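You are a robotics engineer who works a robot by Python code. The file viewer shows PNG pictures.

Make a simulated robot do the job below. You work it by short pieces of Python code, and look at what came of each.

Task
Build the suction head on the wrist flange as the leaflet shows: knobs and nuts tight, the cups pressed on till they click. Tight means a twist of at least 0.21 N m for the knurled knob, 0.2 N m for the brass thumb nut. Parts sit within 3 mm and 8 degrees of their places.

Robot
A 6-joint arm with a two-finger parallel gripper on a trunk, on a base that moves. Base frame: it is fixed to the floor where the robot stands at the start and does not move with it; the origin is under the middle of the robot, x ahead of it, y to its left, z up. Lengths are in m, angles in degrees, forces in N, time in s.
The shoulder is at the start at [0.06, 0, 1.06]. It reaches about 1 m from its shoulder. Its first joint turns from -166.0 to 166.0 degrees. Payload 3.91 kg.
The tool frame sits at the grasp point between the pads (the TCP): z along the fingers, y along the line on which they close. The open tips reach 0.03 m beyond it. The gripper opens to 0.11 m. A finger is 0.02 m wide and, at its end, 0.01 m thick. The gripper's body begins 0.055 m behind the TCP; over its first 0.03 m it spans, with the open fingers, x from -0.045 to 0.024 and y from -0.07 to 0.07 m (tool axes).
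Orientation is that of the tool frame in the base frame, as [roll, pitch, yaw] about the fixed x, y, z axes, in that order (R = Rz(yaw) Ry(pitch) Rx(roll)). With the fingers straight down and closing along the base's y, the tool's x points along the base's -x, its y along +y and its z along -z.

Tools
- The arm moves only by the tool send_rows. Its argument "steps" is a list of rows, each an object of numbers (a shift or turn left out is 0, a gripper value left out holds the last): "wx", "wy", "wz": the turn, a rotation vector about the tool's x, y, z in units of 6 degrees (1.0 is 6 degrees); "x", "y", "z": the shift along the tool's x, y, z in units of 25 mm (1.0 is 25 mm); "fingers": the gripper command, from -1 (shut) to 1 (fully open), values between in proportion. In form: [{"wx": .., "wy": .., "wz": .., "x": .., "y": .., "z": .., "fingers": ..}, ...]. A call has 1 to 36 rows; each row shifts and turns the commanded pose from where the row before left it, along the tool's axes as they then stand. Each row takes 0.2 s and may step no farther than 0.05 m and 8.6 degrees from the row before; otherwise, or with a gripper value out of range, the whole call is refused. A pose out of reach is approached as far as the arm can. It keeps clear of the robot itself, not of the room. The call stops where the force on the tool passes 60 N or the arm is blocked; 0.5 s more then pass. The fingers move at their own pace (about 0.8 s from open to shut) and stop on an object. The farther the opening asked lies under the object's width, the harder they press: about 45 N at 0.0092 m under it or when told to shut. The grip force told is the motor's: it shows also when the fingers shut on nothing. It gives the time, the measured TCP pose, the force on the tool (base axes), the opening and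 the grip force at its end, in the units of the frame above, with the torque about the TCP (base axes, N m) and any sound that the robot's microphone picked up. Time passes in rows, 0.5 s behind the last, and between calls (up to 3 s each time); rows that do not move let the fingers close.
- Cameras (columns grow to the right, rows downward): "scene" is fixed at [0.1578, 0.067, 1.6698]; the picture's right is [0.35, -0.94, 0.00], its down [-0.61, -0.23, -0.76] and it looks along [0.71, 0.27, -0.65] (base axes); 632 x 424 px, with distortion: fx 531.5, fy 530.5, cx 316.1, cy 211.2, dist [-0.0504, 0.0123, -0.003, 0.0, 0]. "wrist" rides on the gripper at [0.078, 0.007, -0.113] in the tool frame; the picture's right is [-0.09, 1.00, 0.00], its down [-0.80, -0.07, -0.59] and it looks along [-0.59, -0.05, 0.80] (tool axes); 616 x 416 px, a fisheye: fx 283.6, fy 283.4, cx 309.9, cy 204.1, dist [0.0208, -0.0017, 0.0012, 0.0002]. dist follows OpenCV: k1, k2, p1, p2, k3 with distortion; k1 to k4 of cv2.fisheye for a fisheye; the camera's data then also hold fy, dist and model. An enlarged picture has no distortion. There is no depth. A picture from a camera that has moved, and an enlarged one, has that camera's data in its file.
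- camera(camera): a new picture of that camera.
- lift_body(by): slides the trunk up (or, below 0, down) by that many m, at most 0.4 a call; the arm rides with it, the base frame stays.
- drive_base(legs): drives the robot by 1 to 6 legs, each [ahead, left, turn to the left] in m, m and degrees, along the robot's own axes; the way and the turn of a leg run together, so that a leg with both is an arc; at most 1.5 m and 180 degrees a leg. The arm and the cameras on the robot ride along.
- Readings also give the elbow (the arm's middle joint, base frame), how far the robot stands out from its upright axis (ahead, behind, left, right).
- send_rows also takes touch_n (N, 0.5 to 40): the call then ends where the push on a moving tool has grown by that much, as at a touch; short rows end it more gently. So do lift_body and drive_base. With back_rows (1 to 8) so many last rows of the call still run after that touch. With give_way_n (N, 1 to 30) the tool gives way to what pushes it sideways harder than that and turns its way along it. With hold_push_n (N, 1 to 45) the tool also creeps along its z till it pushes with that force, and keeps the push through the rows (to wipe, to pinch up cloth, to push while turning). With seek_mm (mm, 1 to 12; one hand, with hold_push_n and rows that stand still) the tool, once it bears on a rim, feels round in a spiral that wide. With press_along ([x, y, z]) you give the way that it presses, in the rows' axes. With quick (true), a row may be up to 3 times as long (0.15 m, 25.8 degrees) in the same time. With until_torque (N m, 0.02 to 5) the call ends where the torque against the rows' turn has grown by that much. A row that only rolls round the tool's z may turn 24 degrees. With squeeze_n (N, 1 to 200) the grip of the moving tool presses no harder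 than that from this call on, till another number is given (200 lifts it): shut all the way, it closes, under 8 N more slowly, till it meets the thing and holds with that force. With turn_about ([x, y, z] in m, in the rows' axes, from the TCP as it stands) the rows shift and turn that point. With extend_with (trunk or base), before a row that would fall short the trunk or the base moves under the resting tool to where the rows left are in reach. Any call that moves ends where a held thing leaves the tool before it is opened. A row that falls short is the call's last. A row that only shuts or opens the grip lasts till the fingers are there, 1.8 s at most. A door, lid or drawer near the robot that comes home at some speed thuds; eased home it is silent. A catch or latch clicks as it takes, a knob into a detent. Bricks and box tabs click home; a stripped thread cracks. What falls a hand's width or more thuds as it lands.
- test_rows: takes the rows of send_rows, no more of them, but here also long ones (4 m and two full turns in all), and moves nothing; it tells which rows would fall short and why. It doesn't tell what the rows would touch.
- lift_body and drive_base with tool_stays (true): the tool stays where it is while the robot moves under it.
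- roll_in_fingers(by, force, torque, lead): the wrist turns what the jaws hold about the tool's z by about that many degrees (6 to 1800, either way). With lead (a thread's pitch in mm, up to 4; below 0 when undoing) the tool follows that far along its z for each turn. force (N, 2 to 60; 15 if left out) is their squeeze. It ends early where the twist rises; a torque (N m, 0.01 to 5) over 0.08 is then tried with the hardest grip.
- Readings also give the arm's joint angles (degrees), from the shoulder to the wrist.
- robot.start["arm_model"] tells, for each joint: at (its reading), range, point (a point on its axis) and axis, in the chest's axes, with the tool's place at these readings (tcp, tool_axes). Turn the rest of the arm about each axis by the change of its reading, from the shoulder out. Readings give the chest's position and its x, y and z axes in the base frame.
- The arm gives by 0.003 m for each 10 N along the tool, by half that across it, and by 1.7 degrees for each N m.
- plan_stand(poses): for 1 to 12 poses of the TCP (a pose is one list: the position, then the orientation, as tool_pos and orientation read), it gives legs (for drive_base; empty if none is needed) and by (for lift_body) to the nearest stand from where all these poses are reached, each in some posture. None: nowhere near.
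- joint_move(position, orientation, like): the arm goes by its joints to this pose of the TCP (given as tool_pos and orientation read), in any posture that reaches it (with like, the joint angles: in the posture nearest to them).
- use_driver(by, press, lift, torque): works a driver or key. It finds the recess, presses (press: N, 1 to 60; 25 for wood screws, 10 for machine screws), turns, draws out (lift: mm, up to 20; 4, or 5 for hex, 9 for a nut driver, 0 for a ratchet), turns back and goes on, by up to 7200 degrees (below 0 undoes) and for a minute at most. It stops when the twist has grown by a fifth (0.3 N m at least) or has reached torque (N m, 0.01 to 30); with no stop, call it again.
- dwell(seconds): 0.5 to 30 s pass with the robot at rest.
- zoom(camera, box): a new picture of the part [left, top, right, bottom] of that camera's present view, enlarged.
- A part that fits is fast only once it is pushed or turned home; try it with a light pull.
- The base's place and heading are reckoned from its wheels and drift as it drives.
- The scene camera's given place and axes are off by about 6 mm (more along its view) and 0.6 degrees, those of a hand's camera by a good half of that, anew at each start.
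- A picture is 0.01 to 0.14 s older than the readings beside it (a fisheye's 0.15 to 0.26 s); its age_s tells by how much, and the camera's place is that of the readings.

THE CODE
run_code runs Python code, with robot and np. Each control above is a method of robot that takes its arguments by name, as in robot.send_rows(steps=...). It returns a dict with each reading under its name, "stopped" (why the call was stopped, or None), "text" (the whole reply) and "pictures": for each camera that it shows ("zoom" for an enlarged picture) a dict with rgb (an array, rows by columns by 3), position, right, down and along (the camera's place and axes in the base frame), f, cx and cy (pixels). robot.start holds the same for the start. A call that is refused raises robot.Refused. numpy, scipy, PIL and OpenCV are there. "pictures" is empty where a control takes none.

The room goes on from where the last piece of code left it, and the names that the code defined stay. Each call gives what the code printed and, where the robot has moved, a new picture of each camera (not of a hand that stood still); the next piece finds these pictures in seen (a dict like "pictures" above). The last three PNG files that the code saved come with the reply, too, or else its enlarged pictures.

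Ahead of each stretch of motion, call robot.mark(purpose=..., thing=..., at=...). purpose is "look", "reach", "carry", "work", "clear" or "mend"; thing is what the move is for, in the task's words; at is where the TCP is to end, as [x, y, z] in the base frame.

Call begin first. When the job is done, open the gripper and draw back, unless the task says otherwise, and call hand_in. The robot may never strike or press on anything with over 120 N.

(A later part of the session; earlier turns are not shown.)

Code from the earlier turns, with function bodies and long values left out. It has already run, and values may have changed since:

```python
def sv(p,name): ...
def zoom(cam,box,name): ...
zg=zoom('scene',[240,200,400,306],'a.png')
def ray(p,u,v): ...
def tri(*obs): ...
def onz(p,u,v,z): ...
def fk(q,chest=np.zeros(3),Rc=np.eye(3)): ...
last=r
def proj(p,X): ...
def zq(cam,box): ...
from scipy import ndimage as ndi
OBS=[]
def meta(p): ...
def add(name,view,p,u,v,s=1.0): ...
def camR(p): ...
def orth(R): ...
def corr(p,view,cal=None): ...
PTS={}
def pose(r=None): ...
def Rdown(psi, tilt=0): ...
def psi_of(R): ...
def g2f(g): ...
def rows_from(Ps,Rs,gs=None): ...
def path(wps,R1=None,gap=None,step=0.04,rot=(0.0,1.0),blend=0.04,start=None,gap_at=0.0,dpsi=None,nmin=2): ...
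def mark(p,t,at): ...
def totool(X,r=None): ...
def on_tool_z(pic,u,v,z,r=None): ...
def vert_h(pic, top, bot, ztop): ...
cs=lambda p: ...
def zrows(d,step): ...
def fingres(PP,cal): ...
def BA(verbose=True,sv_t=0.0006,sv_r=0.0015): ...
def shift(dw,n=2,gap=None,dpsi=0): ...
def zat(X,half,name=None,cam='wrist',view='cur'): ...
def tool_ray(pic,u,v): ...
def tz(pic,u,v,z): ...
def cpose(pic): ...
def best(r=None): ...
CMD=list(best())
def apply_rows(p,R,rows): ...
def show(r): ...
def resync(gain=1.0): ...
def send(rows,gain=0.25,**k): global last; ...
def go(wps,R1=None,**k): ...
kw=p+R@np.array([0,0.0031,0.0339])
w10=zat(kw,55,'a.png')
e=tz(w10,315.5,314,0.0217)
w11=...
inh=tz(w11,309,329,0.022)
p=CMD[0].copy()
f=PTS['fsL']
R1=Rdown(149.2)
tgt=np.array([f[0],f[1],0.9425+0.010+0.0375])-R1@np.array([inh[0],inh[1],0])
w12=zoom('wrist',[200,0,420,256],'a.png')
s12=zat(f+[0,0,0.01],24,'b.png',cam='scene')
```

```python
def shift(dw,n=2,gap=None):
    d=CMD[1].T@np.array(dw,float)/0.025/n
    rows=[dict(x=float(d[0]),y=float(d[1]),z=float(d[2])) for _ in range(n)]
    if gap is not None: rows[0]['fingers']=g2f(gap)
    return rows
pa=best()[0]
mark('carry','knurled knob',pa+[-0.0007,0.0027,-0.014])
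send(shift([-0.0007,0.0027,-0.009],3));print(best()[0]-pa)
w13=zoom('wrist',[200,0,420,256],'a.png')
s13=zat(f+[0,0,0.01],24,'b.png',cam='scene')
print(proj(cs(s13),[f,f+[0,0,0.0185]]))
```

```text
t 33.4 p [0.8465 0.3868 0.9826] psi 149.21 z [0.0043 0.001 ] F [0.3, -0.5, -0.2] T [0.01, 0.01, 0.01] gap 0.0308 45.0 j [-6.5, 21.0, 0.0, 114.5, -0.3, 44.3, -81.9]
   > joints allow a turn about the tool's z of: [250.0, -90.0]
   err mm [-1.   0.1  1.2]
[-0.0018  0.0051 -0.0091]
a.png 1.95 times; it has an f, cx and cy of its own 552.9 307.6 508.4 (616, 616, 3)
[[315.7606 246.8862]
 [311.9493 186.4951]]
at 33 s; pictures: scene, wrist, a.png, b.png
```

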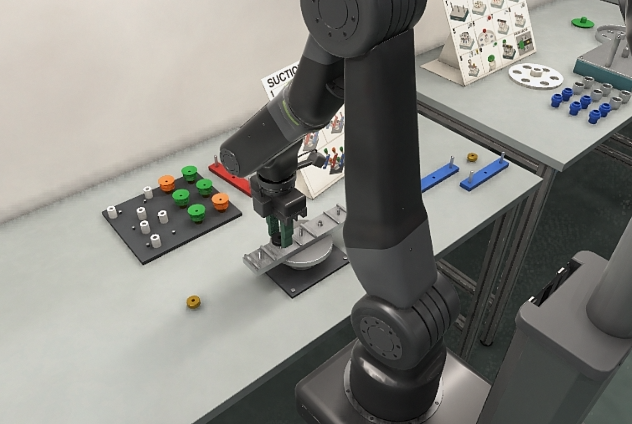

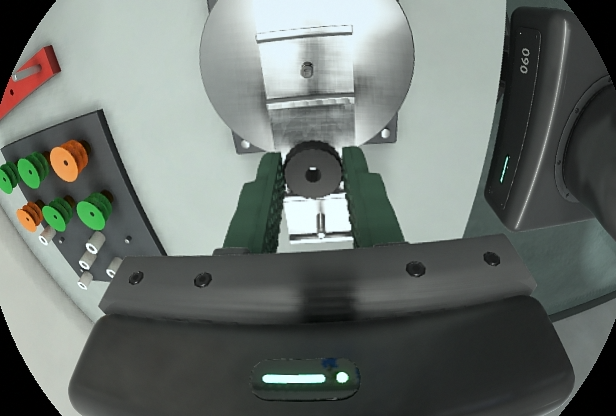

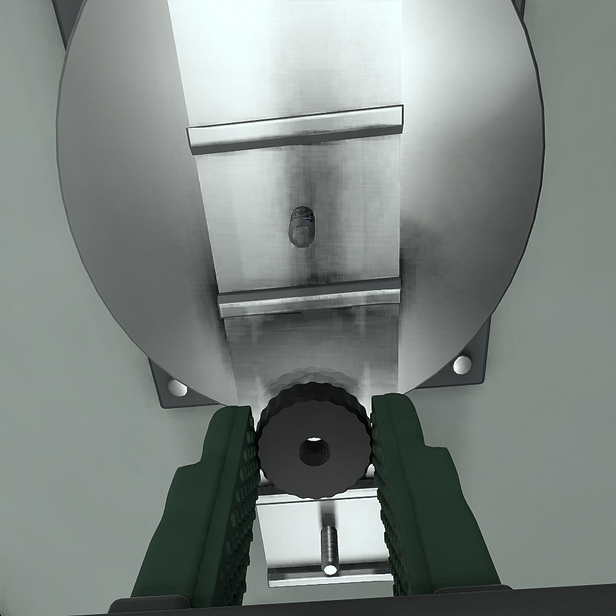

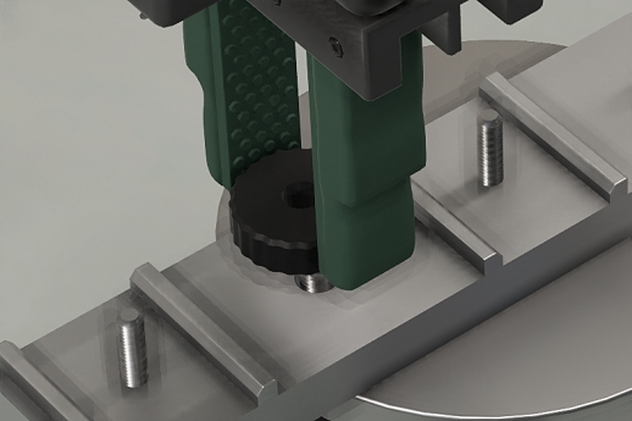

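```python
add('rM','W13',w13,301.5,233,1.3);add('scr1','W13',w13,177,387,1);add('scr2','W13',w13,462,364.5,1);add('rL','W13',w13,330.5,569.5,1)
add('k13','W13',w13,314.3,451.3,0.7);add('k13','S',s13,301.5,194.5,1.5)
BA(verbose=['fsL','rM','rL','k12','k13'])
print(PTS['fsL']-PTS['k13'],CMD[0],best()[0],last['tool_pos'],cpose(w13)[0])
```

```text
S [ 0.0046 -0.0042  0.0161 -0.0069  0.0007  0.0033] 
W [-0.0003 -0.0017  0.0099 -0.0025 -0.0029 -0.0031] sd [0.0004 0.0006 0.001  0.0016 0.0014 0.0017] 
B [-0.0035 -0.0007 -0.0191] rms 0.5475006869837511 priors [-0.2  0.7 -0.   0.1 -0.4  0.1  0. ]
W4 [ 0.1  0.4  0.5  0.5 -0.1 -0.2]
W5 [ 0.4 -0.1 -0.1 -0.3 -0.2 -0.6]
W7 [ 0.  -0.6  0.1 -0.7 -0.1  0.3]
W8 [-1.2  0.2 -0.1  0.   0.9  0.3]
fsL [0.8471 0.385  0.9417] sd [0.6 0.5 1.1]
rM [0.8882 0.3589 0.9534] sd [0.6 0.5 1. ]
rL [0.8028 0.4097 0.9544] sd [0.6 0.5 1. ]
k12 [0.8477 0.3822 0.969 ] sd [0.6 0.6 1. ]
k13 [0.8445 0.3864 0.9596] sd [0.6 0.6 1. ]
[ 0.0026 -0.0014 -0.0179] [0.8472 0.3867 0.9817] [0.8465 0.3868 0.9826] [0.8467, 0.3866, 0.9828] [0.8469 0.3864 0.9828]
at 33 s; pictures: none, as the robot has not moved
```

```python
pa=best()[0]
send(shift([0.0013,-0.0009,-0.001],2)+zrows(0.007,0.001),touch_n=4);print(best()[0]-pa)
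w14=zoom('wrist',[200,0,420,256],'a.png')
s14=zat(f+[0,0,0.01],24,'b.png',cam='scene')
print(proj(cs(s14),[f,f+[0,0,0.0155],f+[0,0,0.0135]]))
```

```text
t 34.9 p [0.8476 0.3859 0.9789] psi 149.21 z [ 0.0032 -0.0014] F [0.0, -0.1, 1.2] T [-0.07, 0.01, 0.01] gap 0.0308 44.6 j [-6.2, 21.5, 0.0, 114.6, -0.3, 43.9, -82.2]
   > joints allow a turn about the tool's z of: [250.0, -90.0]
   > stopped in row 5: the force on the tool changed by as much as was asked; the commanded pose now lies on the row's line, as far along as the tool got
   resync [-0.0009  0.0001  0.0052]
[ 0.0011 -0.0008 -0.0037]
a.png 1.95 times; it has an f, cx and cy of its own 552.9 307.6 508.4 (616, 616, 3)
[[315.9039 238.6088]
 [312.7203 188.1311]
 [313.1347 194.7004]]
at 35 s; pictures: scene, wrist, a.png, b.png
```

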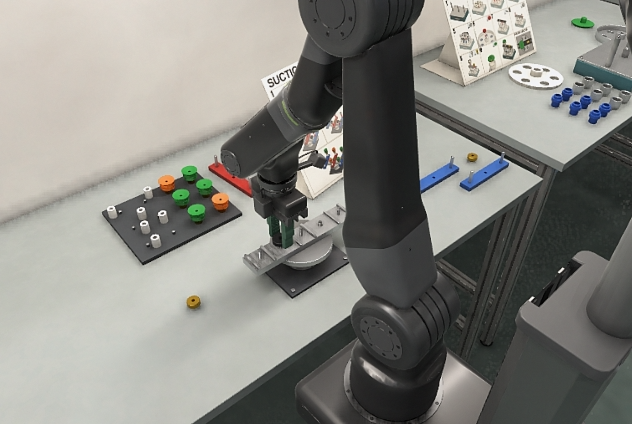

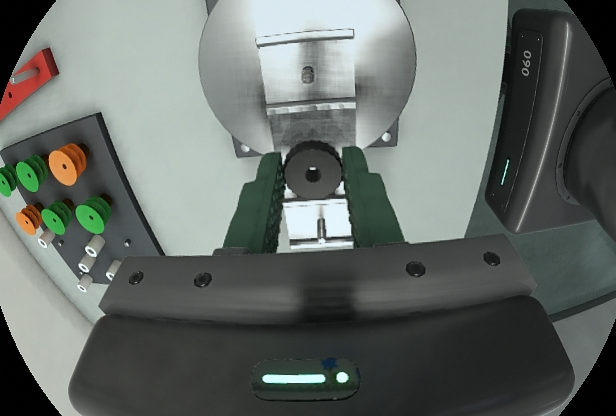

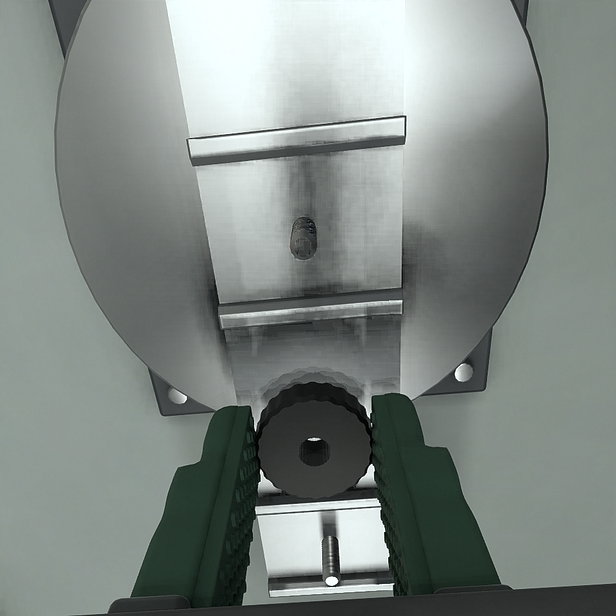

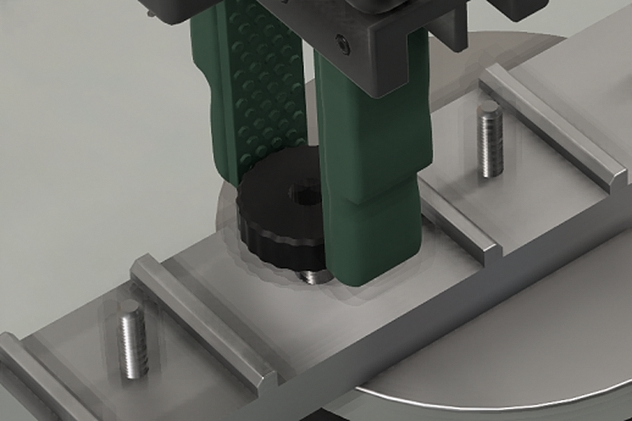

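```python
add('rM','W14',w14,303.3,245.5,1.3);add('scr1','W14',w14,177,395,1);add('scr2','W14',w14,463.5,372,1);add('rL','W14',w14,332.5,580.5,1)
add('k14','W14',w14,314.3,451.3,0.7);add('k14','S',s14,309.5,191.5,1.5)
BA(verbose=['fsL','k14'])
print(PTS['fsL']-PTS['k14'])
w14b=zoom('wrist',[283,140,345,205],'a.png')
```

```text
S [ 0.0046 -0.0042  0.016  -0.0069  0.0006  0.0033] 
W [-0.0003 -0.0017  0.0099 -0.0025 -0.0028 -0.0032] sd [0.0004 0.0006 0.001  0.0016 0.0014 0.0017] 
B [-0.0034 -0.0008 -0.0191] rms 0.5396076441830543 priors [-0.2  0.7 -0.   0.1 -0.4  0.   0. ]
W4 [ 0.1  0.4  0.5  0.5 -0.1 -0.2]
W5 [ 0.4 -0.  -0.1 -0.2 -0.3 -0.7]
W7 [ 0.1 -0.6  0.  -0.7 -0.2  0.3]
W8 [-1.2  0.3 -0.1  0.1  0.9  0.3]
fsL [0.8471 0.385  0.9417] sd [0.6 0.5 1.1]
k14 [0.8465 0.3856 0.9565] sd [0.6 0.6 1. ]
[ 0.0006 -0.0005 -0.0148]
a.png 8.10 times; it has an f, cx and cy of its own 2297.9 273.4 569.6 (616, 616, 3)
at 35 s; pictures: a.png
```

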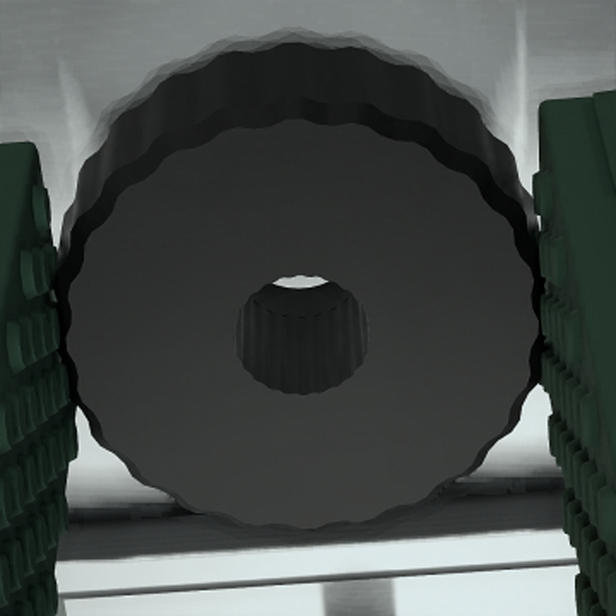

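```python
pa=best()[0]
mark('work','knurled knob',pa+[0,0,-0.008])
rows=shift([0.0005,-0.0004,0],1)+[dict(),dict()]+[dict(wz=2.0)]+[dict(wz=3.6) for _ in range(10)]+[dict(wz=2.0)]
send(rows,hold_push_n=6,until_torque=0.15);print(best()[0]-pa)
s15=zat(f+[0,0,0.01],24,'b.png',cam='scene')
```

```text
t 38.4 p [0.8463 0.3877 0.9754] psi -90.76 z [-0.0005  0.0068] F [-6.9, 3.9, 7.3] T [0.17, 0.07, 0.02] gap 0.0306 44.4 j [-6.2, 22.0, 0.0, 114.7, 0.3, 43.0, 157.2]
   > joints allow a turn about the tool's z of: [10.0, -330.0]
   resync [-0.0018  0.0022 -0.0035]
[-0.0013  0.0018 -0.0035]
at 38 s; pictures: scene, wrist, b.png
```

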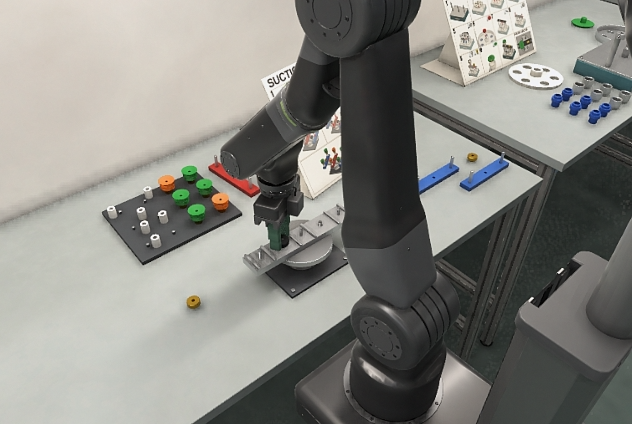

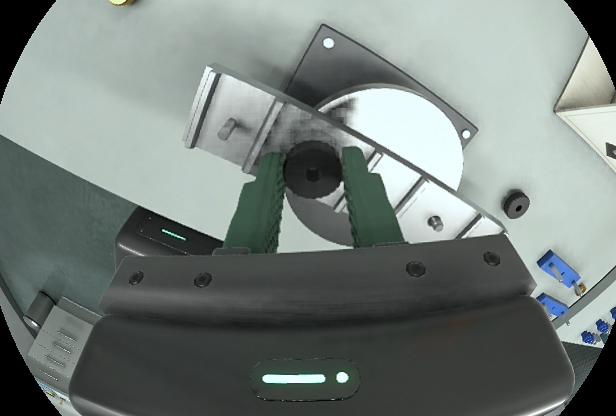

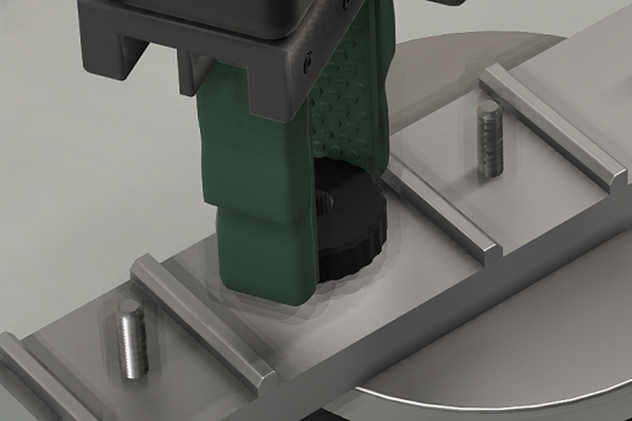

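```python
pa=best()[0]
send(shift([-0.0015,0.001,0.0032],2)+[dict(),dict()],gain=0);print(best()[0]-pa)
```

```text
t 39.2 p [0.8461 0.3874 0.9756] psi -90.91 z [0.0002 0.0084] F [-4.3, 3.6, -5.5] T [0.02, -0.04, 0.05] gap 0.0306 44.6 j [-6.2, 21.8, 0.0, 114.9, 0.3, 42.8, 157.4]
   > mean force: [-3.61, 2.66, -5.24]
   > joints allow a turn about the tool's z of: [10.0, -330.0]
   err mm [ 1.4 -1.3 -3. ]
[-0.0001 -0.0003  0.0002]
at 39 s; pictures: scene, wrist
```

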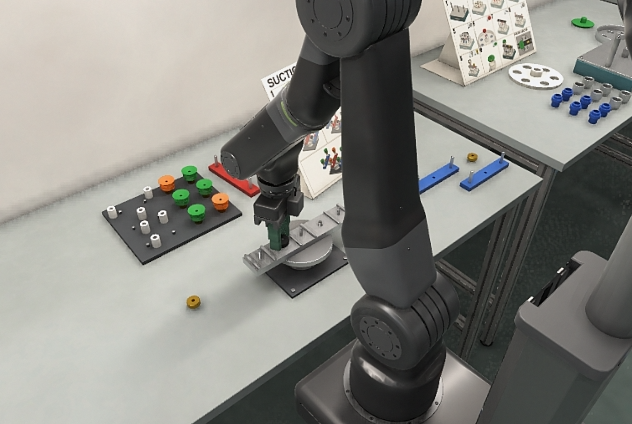

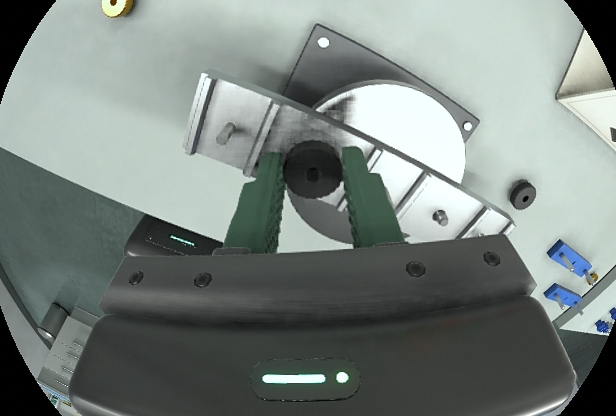

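```python
w16=zoom('wrist',[490,165,550,225],'a.png')
w16b=zoom('wrist',[180,20,490,256],'b.png')
print(proj(corr(w16,'cur'),PTS['knob2']),proj(corr(w16b,'cur'),[PTS[n] for n in('rL','rM','fsR','scr1','scr4')]))
def roll(**k):
    global last
    last=robot.roll_in_fingers(**k);show(last);return last
roll(by=1500,lead=1.25,torque=0.3,force=20)
```

```text
a.png 5.65 times; it has an f, cx and cy of its own 1603.2 -1169.2 375.8 (616, 616, 3)
b.png 1.50 times; it has an f, cx and cy of its own 426.1 245.2 452.0 (616, 616, 3)
[[306.4779 339.4064]] [[100.8113 357.4399]
 [364.0513 461.604 ]
 [459.6563 484.0329]
 [264.9245 182.0527]
 [514.5288 321.9057]]
t 98.5 p [0.8463 0.3855 0.9729] psi -81.45 z [-0.0063 -0.0009] F [-0.1, -0.3, 0.1] T [0.0, 0.0, 0.0] gap 0.0479 0.0 j [-6.0, 22.4, 0.0, 114.9, 0.4, 42.9, 147.7]
   > mean force: [-0.07, -0.42, -0.62]
   > fingers rolled: 890.0
   > strokes: 6
at 99 s; pictures: scene, wrist, a.png, b.png
```

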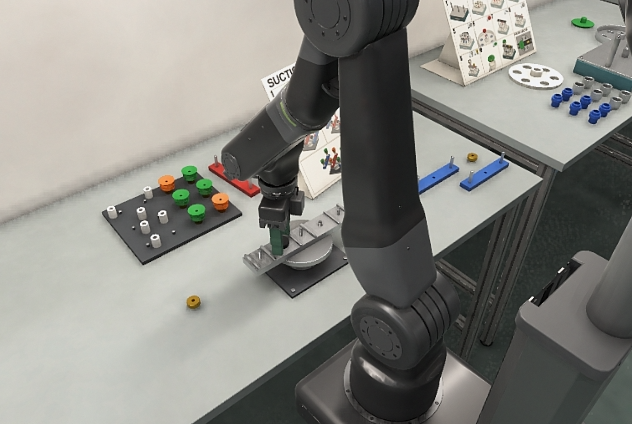

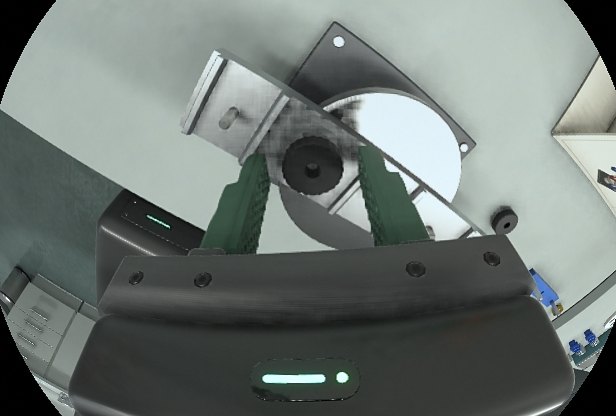

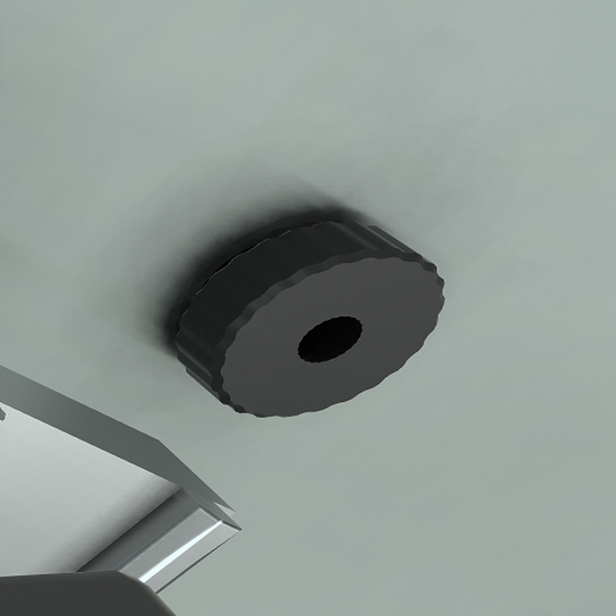

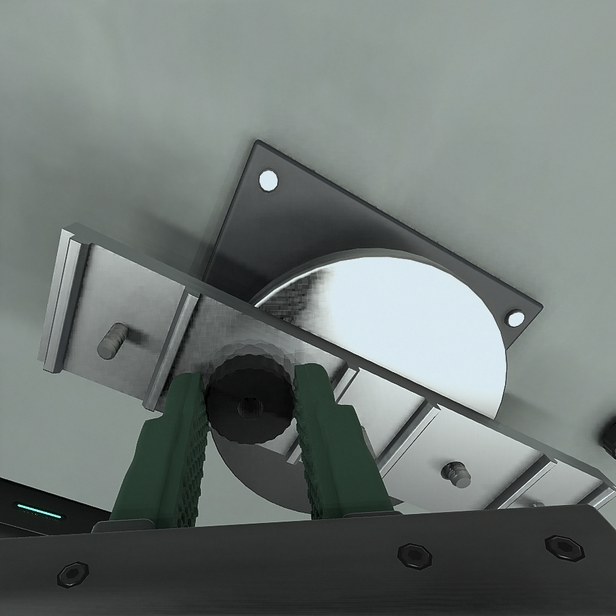

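```python
print(last['text']);print({k:v for k,v in last.items() if k not in('text','pictures')})
s17=zat(f+[0,0,0.0],20,'b.png',cam='scene');print(proj(cs(s17),[f+[0,0,0.0075],f+[0,0,0.0095]]))
w17=zoom('wrist',[270,125,355,210],'a.png')
```

```text
t: 98.5
tool_pos: [0.846, 0.386, 0.9733]
orientation: [-179.6, 0.0, 98.6]
wrist_force: [-0.1, -0.3, 0.1]
mean force: [-0.07, -0.42, -0.62]
ft_torque: [0.0, 0.0, 0.0]
finger_gap: 0.0479
finger_force: 0.0
joint angles: [-6.0, 22.4, 0.0, 114.9, 0.4, 42.9, 147.7]
elbow: [0.7036, 0.2209, 1.4756]
trunk travel left (down, up): [-0.475, 0.065]
robot x, y, heading: [0.628, 0.061, 60.4]
stands out: [0.482, 0.28, 0.28, 0.28]
chest position: [0.6285, 0.0611, 1.0595]
chest axes: [[0.4923, 0.8704, -0.0006], [-0.8704, 0.4923, 0.0], [0.0002, 0.0005, 1.0]]
fingers rolled: 890.0
strokes: 6
{'stopped': None, 't': 98.5, 'tool_pos': [0.846, 0.386, 0.9733], 'orientation': [-179.6, 0.0, 98.6], 'wrist_force': [-0.1, -0.3, 0.1], 'mean force': [-0.07, -0.42, -0.62], 'ft_torque': [0.0, 0.0, 0.0], 'finger_gap': 0.0479, 'finger_force': 0.0, 'joint angles': [-6.0, 22.4, 0.0, 114.9, 0.4, 42.9, 147.7], 'elbow': [0.7036, 0.2209, 1.4756], 'trunk travel left (down, up)': [-0.475, 0.065], 'robot x, y, heading': [0.628, 0.061, 60.4], 'stands out': [0.482, 0.28, 0.28, 0.28], 'chest position': [0.6285, 0.0611, 1.0595], 'chest axes': [[0.4923, 0.8704, -0.0006], [-0.8704, 0.4923, 0.0], [0.0002, 0.0005, 1.0]], 'fingers rolled': 890.0, 'strokes': 6}
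[[314.0826 183.8572]
 [313.5878 176.0146]]
a.png 7.02 times; it has an f, cx and cy of its own 1989.6 288.7 574.0 (616, 616, 3)
at 99 s; pictures: b.png, a.png
```

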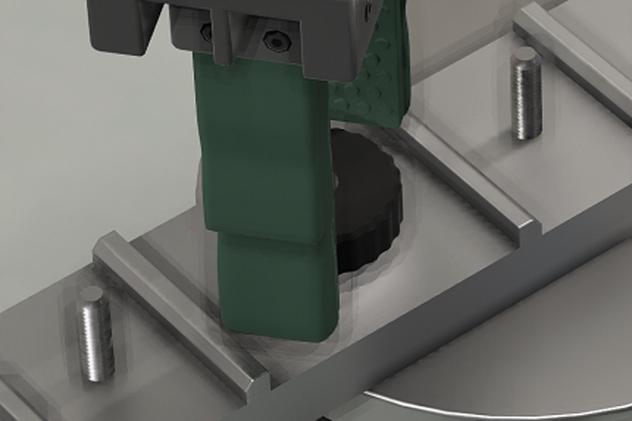

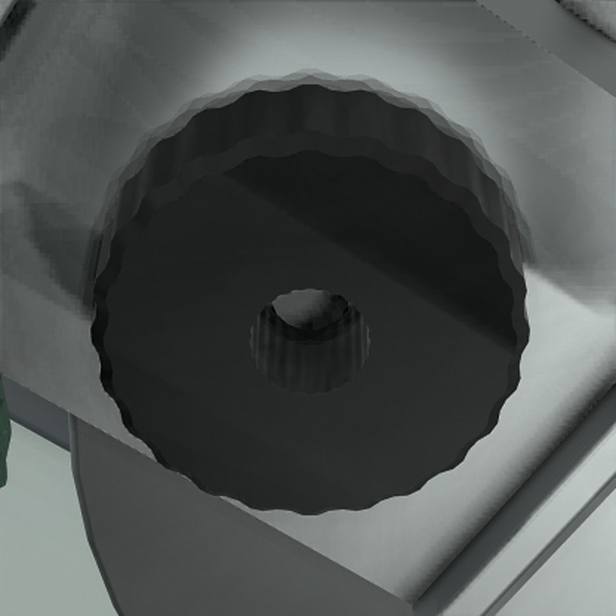

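```python
roll(by=720,lead=1.25,torque=0.3,force=20)
```

```text
t 148.0 p [0.8465 0.3849 0.9707] psi -80.37 z [-0.0105  0.0071] F [0.7, -0.9, -0.6] T [-0.02, 0.0, 0.01] gap 0.0477 0.0 j [-5.8, 22.6, 0.0, 115.0, 1.0, 42.4, 145.9]
   > mean force: [0.35, -0.13, 0.32]
   > fingers rolled: 720.0
   > strokes: 5
at 148 s; pictures: scene, wrist
```

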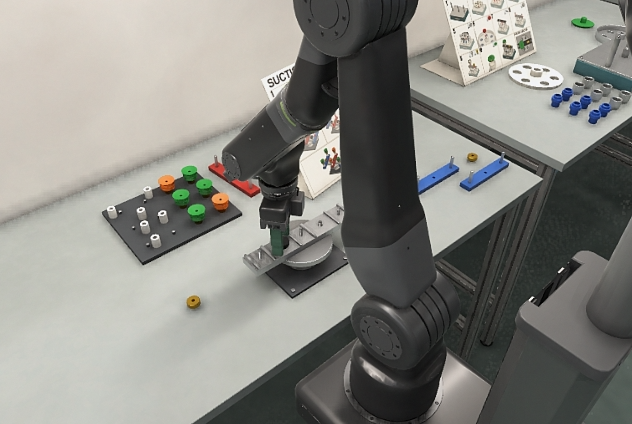

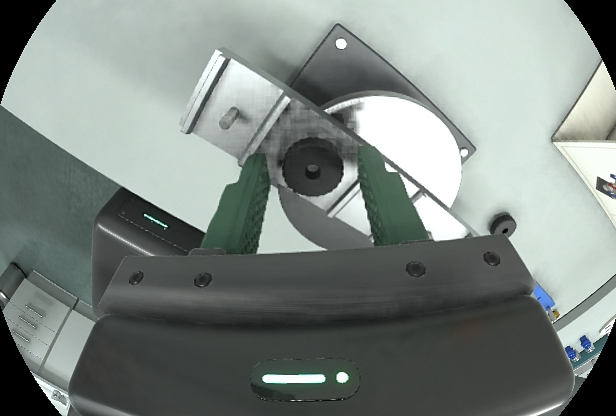

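```python
s18=zat(f+[0,0,0.0],20,'b.png',cam='scene')
w18=zoom('wrist',[270,125,355,210],'a.png')
print(proj(cs(s18),[f+[0,0,0.0075],f+[0,0,0.0095]]))
```

```text
a.png 7.02 times; it has an f, cx and cy of its own 1989.6 288.7 574.0 (616, 616, 3)
[[314.0826 183.8572]
 [313.5878 176.0146]]
at 148 s; pictures: b.png, a.png
```

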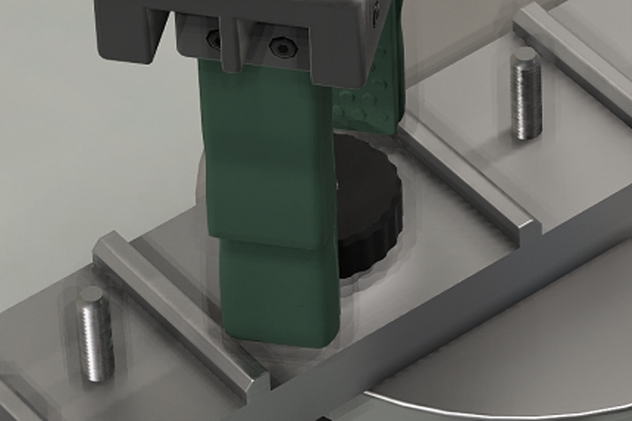

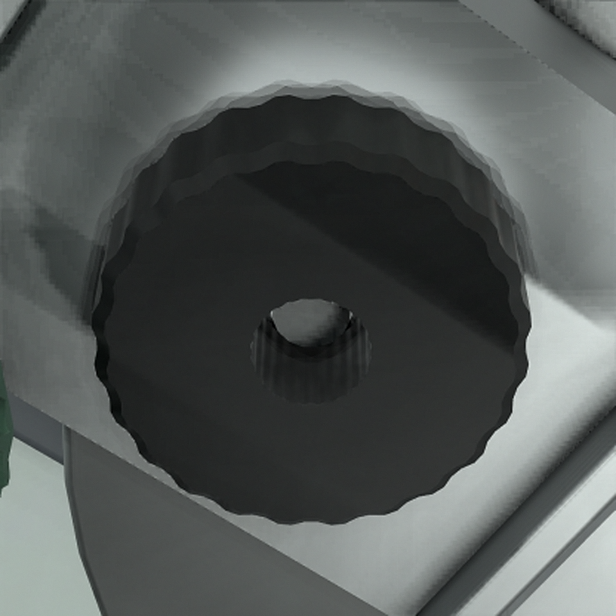

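```python
resync(1.0)
e=tz(w18,311,351,0.021);p,R=best();kc=p+R@e;print(e,kc)
psi=psi_of(CMD[1])
def spin(deg,maxrow=23):
    n=max(1,int(np.ceil(abs(deg)/maxrow)));return [dict(wz=deg/n/6) for _ in range(n)]
rows=path([[0.8465,0.3856,0.9728]],Rdown(psi+8),start=(CMD[0],CMD[1]),gap=0.041)+spin(-112)+[dict(fingers=-1)]
send(rows,gain=0)
send([dict(wz=2.5/6) for _ in range(36)],gain=0,until_torque=0.22)
```

```text
[0.0013 0.0005 0.021 ] [0.8466 0.3865 0.9497]
t 150.5 p [0.847  0.3862 0.9726] psi 39.69 z [-0.0015 -0.0027] F [0.6, -1.1, -0.2] T [0.14, 0.2, 0.14] gap 0.0298 44.9 j [-6.3, 22.4, 0.0, 114.9, -0.1, 42.9, 27.2]
   > joints allow a turn about the tool's z of: [140.0, -200.0]
   err mm [ 0.5  0.6 -0.2]
t 151.3 p [0.847  0.3866 0.9727] psi 38.90 z [-0.0011 -0.0024] F [1.4, -1.2, 1.8] T [-0.2, -0.17, -0.33] gap 0.0298 45.2 j [-6.3, 22.4, 0.0, 114.8, 0.0, 42.9, 27.9]
   > joints allow a turn about the tool's z of: [140.0, -200.0]
   > stopped in row 2: the torque grew by the amount asked; the commanded pose is now the measured one
   resync [ 0.0005  0.001  -0.0001]
at 151 s; pictures: scene, wrist
```

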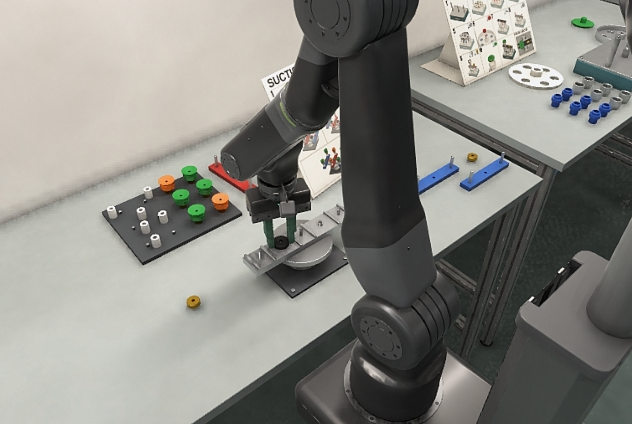

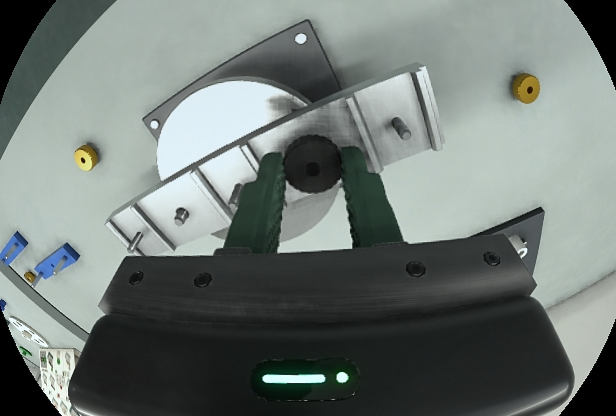

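```python
for i in range(2):
    last=robot.dwell(seconds=0.5);show(last)
w19=zoom('wrist',[270,125,355,210],'a.png')
s19=zat(f+[0,0,0.0],20,'b.png',cam='scene')
```

```text
t 151.8 p [0.8471 0.3865 0.9727] psi 39.14 z [-0.0004 -0.0041] F [1.4, -2.1, 2.1] T [-0.07, 0.02, -0.37] gap 0.0298 45.1 j [-6.3, 22.4, 0.0, 114.8, -0.1, 43.0, 27.7]
   > mean force: [-0.4, -1.12, 0.8]
t 152.3 p [0.8469 0.3865 0.9727] psi 39.20 z [-0.002  -0.0025] F [-2.6, -1.6, 0.6] T [-0.03, 0.03, 0.22] gap 0.0298 45.0 j [-6.3, 22.4, 0.0, 114.8, 0.0, 43.0, 27.6]
   > mean force: [-0.53, -1.43, 0.66]
a.png 7.02 times; it has an f, cx and cy of its own 1989.6 288.7 574.0 (616, 616, 3)
at 152 s; pictures: scene, wrist, a.png, b.png
```

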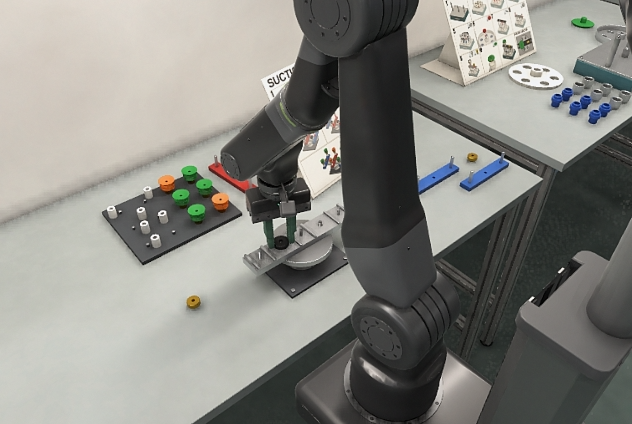

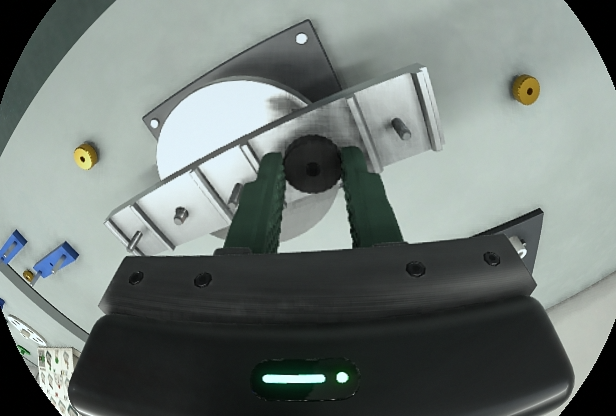

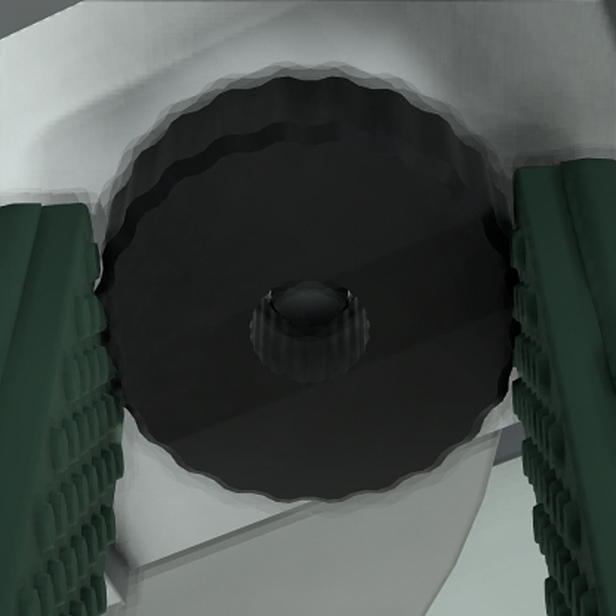

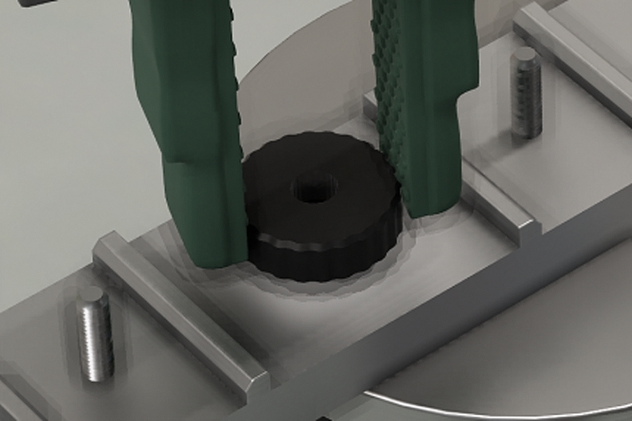

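```python
def tq(n=8):
    global last
    T=[];J=[];F=[]
    for i in range(n):
        q=robot.dwell(seconds=0.5);T.append(q['ft_torque'][2]);J.append(q['joint angles'][6]);F.append(q['mean force'])
        for l in q['text'].split('\n'):
            if 'sound' in l or 'click' in l or 'crack' in l: print(l)
    last=q
    print('Tz',T,'mean %.3f'%np.mean(T),'j7 %.2f'%np.mean(J),'F',np.mean(F,0),'grip',q['finger_force'],q['finger_gap']);return np.mean(T)
send([dict(wz=0.5/6,fingers=-1),dict(wz=0.5/6)],gain=0,squeeze_n=25)
tq(8)
w20=zoom('wrist',[270,125,355,210],'a.png')
s20=zat(f+[0,0,0.0],20,'b.png',cam='scene')
```

```text
t 153.1 p [0.847  0.3863 0.9727] psi 39.06 z [-0.002  -0.0029] F [-2.1, 1.2, -0.4] T [0.05, 0.14, 0.22] gap 0.0298 28.0 j [-6.2, 22.4, 0.0, 114.8, 0.1, 43.0, 27.6]
   > joints allow a turn about the tool's z of: [140.0, -200.0]
   err mm [ 0.  -0.3 -0. ]
Tz [0.32, 0.23, 0.31, 0.32, 0.22, 0.05, 0.28, 0.08] mean 0.226 j7 27.71 F [-2.055   1.4062  0.0462] grip 28.3 0.0298
a.png 7.02 times; it has an f, cx and cy of its own 1989.6 288.7 574.0 (616, 616, 3)
at 157 s; pictures: scene, wrist, a.png, b.png
```

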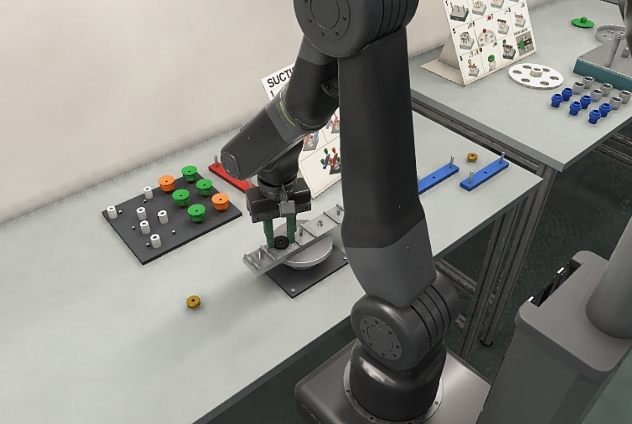

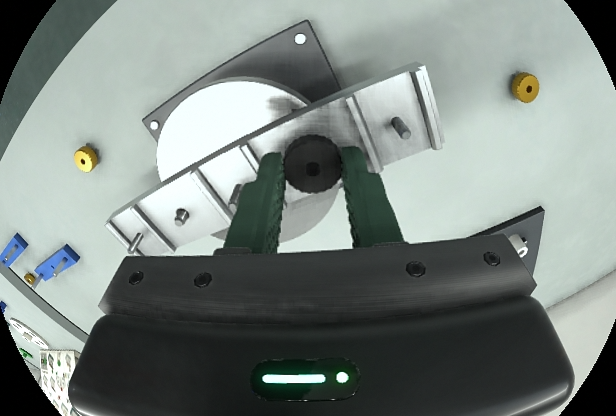

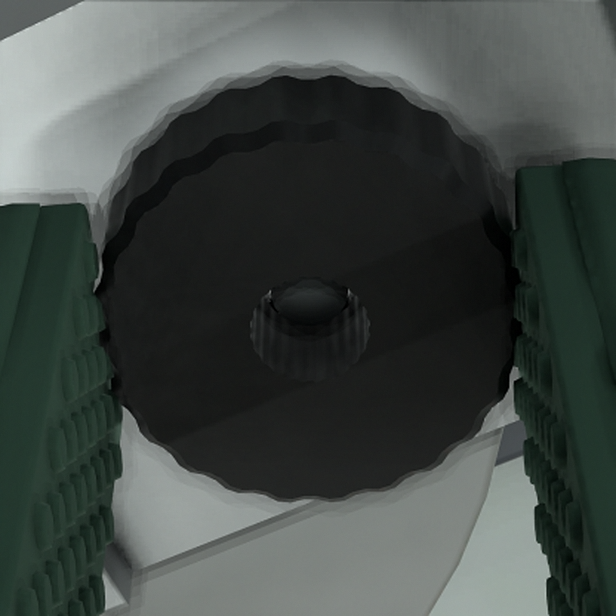

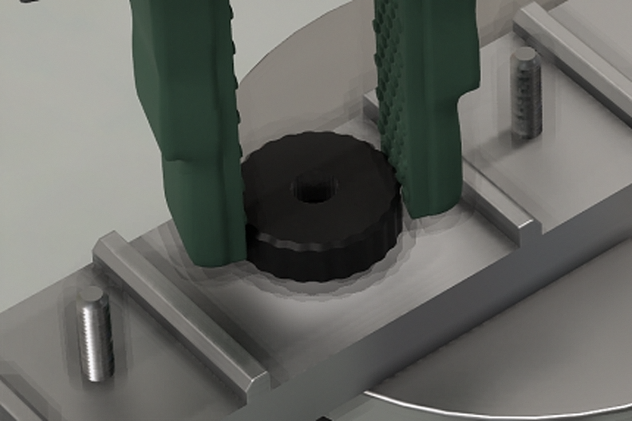

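```python
send([dict(wz=0.4/6),dict(wz=0.4/6)],gain=0)
tq(6)
s21=zat(f+[0,0,0.0],20,'b.png',cam='scene')
w21=zoom('wrist',[60,130,115,185],'a.png');w21b=zoom('wrist',[0,225,95,300],'c.png')
print(proj(corr(w21,'cur'),PTS['nut2']))
```

```text
t 157.7 p [0.847  0.3863 0.973 ] psi 38.29 z [0.0026 0.0027] F [0.0, 2.2, -0.1] T [0.03, -0.06, 0.39] gap 0.0299 28.4 j [-6.3, 22.2, 0.0, 115.0, -0.1, 42.6, 28.6]
   > joints allow a turn about the tool's z of: [140.0, -200.0]
   err mm [ 0.  -0.3  0.3]
Tz [0.2, 0.22, 0.32, 0.34, 0.06, 0.08] mean 0.203 j7 28.95 F [ 1.195   1.9333 -0.4417] grip 27.8 0.0299
a.png 5.34 times; it has an f, cx and cy of its own 1513.5 1843.8 641.5 (616, 616, 3)
c.png 2.14 times; it has an f, cx and cy of its own 606.3 1180.9 97.5 (616, 616, 3)
[[332.3448 359.4223]]
at 161 s; pictures: scene, wrist, b.png, a.png, c.png
```

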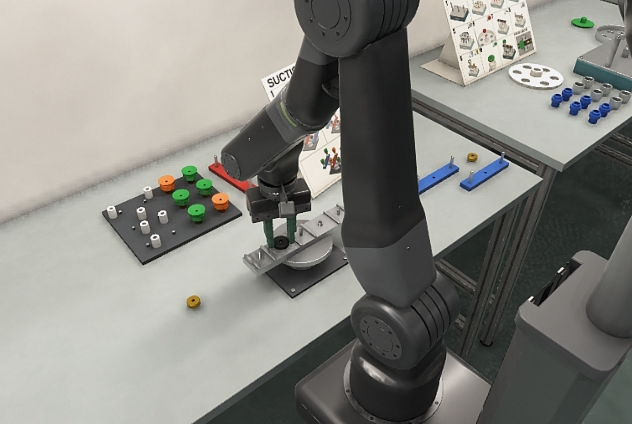

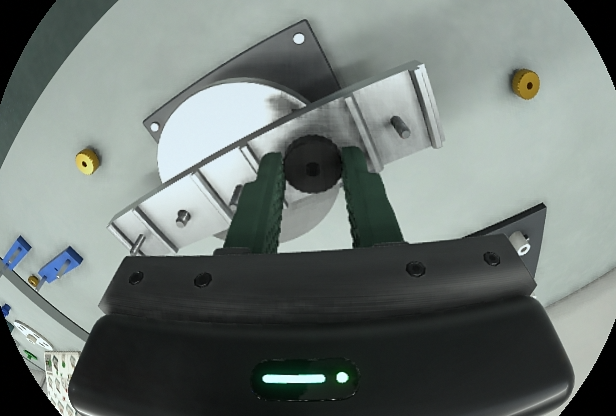

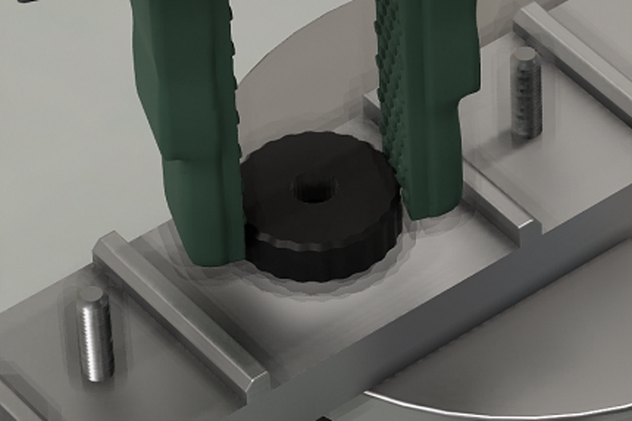

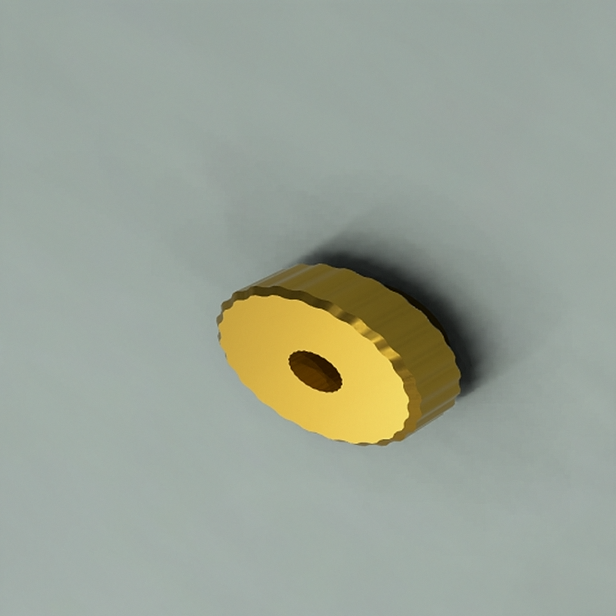

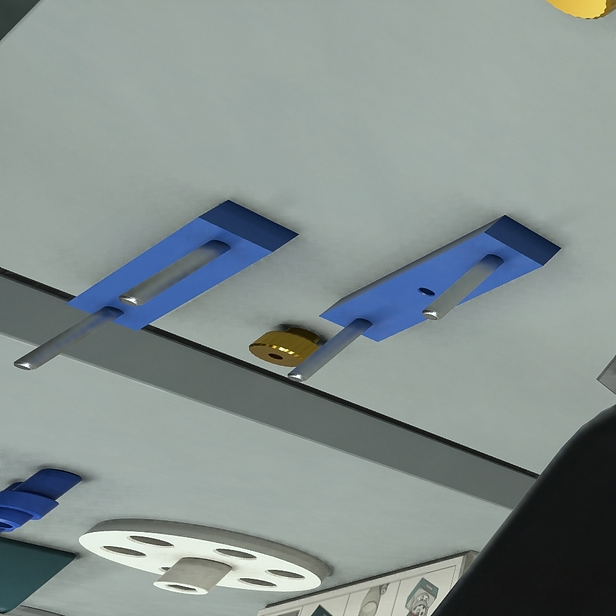

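```python
def rim_phase(pic,c,r0=0.0150,a0=150,a1=290,N=24):
    a=np.radians(np.linspace(a0,a1,400));out=[]
    g=pic['rgb'].astype(float).mean(2)
    for rr in np.linspace(r0-0.0006,r0+0.0006,5):
        X=np.stack([c[0]+rr*np.cos(a),c[1]+rr*np.sin(a),0*a+c[2]],1);uv=proj(pic,X)
        out.append(ndi.map_coordinates(g,[uv[:,1],uv[:,0]],order=1))
    s=np.mean(out,0);s=(s-ndi.gaussian_filter1d(s,30))*np.hanning(len(s))
    z=(s*np.exp(-1j*N*a)).sum();return round(float(-np.degrees(np.angle(z))/N),2),round(float(abs(z)),1)
kc=onz(cs(s19),315.5,187,0.9484)
for N in (20,22,24,26): print(N,[rim_phase(cs(s),kc,N=N) for s in (s19,s20,s21)])
send([dict(fingers=-1)]+[dict(wz=0.5/6) for _ in range(4)],gain=0,squeeze_n=200)
tq(6)
s22=zat(f+[0,0,0.0],20,'b.png',cam='scene');print(rim_phase(cs(s22),kc))
```

```text
20 [(2.97, 276.8), (2.74, 278.1), (2.4, 260.0)]
22 [(4.97, 324.7), (4.77, 325.6), (4.43, 302.5)]
24 [(7.42, 236.9), (7.11, 224.8), (6.9, 208.7)]
26 [(-4.51, 142.9), (-5.03, 126.8), (-5.21, 122.0)]
t 161.9 p [0.8471 0.3864 0.9728] psi 36.51 z [-0.0007  0.002 ] F [-0.5, -1.1, 2.0] T [-0.19, -0.12, 0.46] gap 0.0301 44.3 j [-6.2, 22.3, 0.0, 114.9, 0.1, 42.7, 30.1]
   > joints allow a turn about the tool's z of: [140.0, -200.0]
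   err mm [ 0.1 -0.3  0.1]
Tz [-0.06, 0.16, -0.15, -0.23, -0.07, -0.17] mean -0.087 j7 30.75 F [-0.6667 -1.5383  0.9633] grip 44.4 0.0301
(5.16, 182.6)
at 165 s; pictures: scene, wrist, b.png
```

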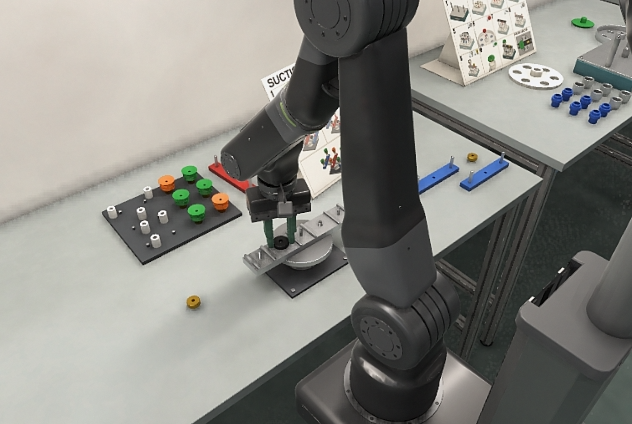

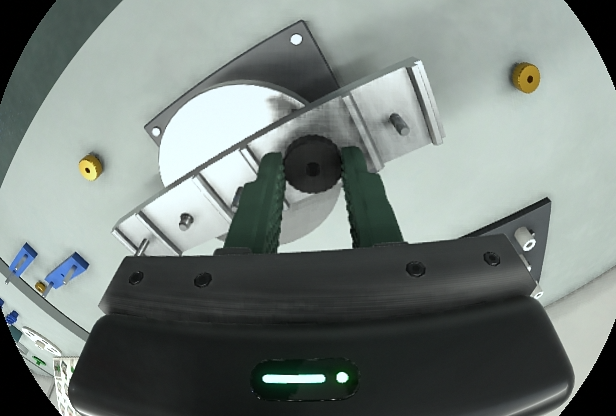

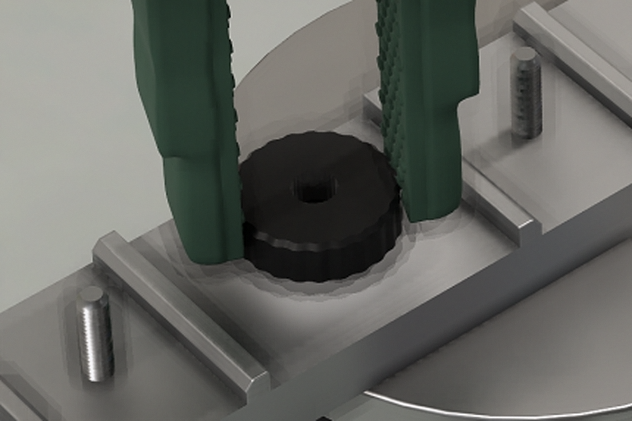

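```python
send([dict(fingers=-1)]+[dict(wz=1/6) for _ in range(5)],gain=0,squeeze_n=20)
tq(6)
s23=zat(f+[0,0,0.0],20,'b.png',cam='scene');print(rim_phase(cs(s22),kc,N=22),rim_phase(cs(s23),kc,N=22))
```

```text
t 166.4 p [0.8471 0.3863 0.9728] psi 31.16 z [-0.0013  0.    ] F [1.0, 1.1, 0.6] T [0.0, -0.03, 0.36] gap 0.0306 20.7 j [-6.2, 22.3, 0.0, 114.9, 0.1, 42.8, 35.5]
   > joints allow a turn about the tool's z of: [130.0, -210.0]
   err mm [ 0.1 -0.4  0.1]
Tz [0.27, -0.04, 0.27, -0.09, 0.06, 0.14] mean 0.102 j7 35.78 F [0.575  1.7867 1.295 ] grip 21.0 0.0306
(2.63, 268.3) (2.11, 276.4)
at 169 s; pictures: scene, wrist, b.png
```

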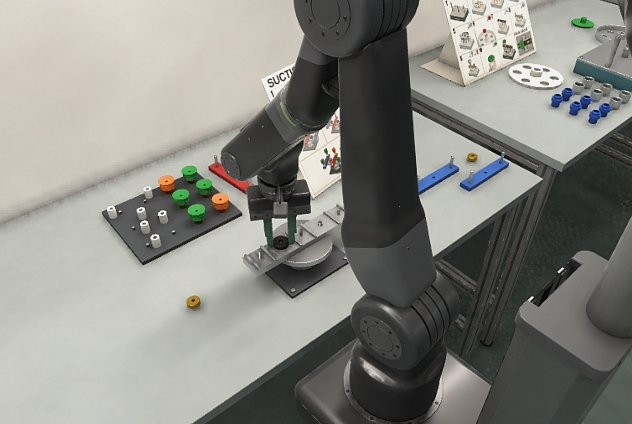

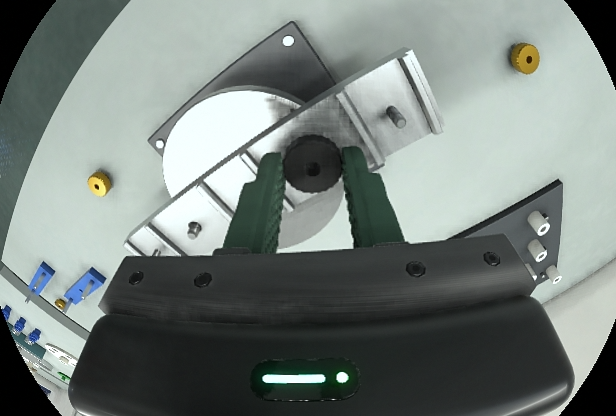

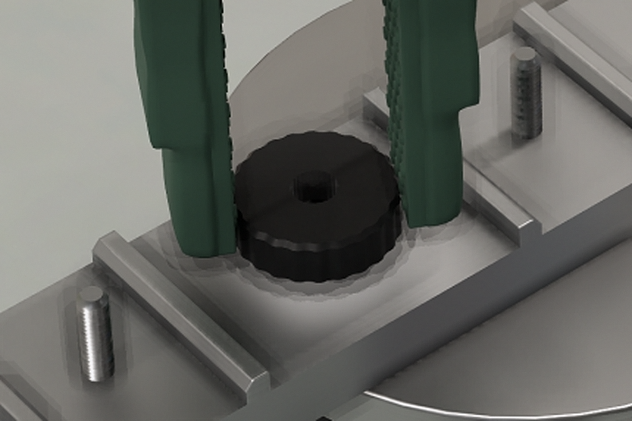

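```python
w23=zoom('wrist',[365,85,430,150],'a.png');w23b=zoom('wrist',[135,195,255,262],'b.png')
print(proj(corr(w23,'cur'),PTS['rL']),proj(corr(w23b,'cur'),[PTS['rM'],PTS['fsR']]))
s23b=zoom('scene',[300,200,360,240],'c.png')
print(proj(cs(s23b),[PTS['fsR'],2*PTS['rM']-PTS['rL']]))
```

```text
a.png 7.79 times; it has an f, cx and cy of its own 2209.6 -439.5 1047.2 (616, 616, 3)
b.png 4.20 times; it has an f, cx and cy of its own 1191.7 849.6 188.9 (616, 616, 3)
[[301.0383 385.7358]] [[546.2982 230.2391]
 [321.6421 328.0557]]
c.png 10.49 times; it has an f, cx and cy of its own 5576.8 170.0 118.0 (421, 632, 3)
[[211.216  223.3831]
 [402.5505  79.4883]]
at 169 s; pictures: a.png, b.png, c.png
```

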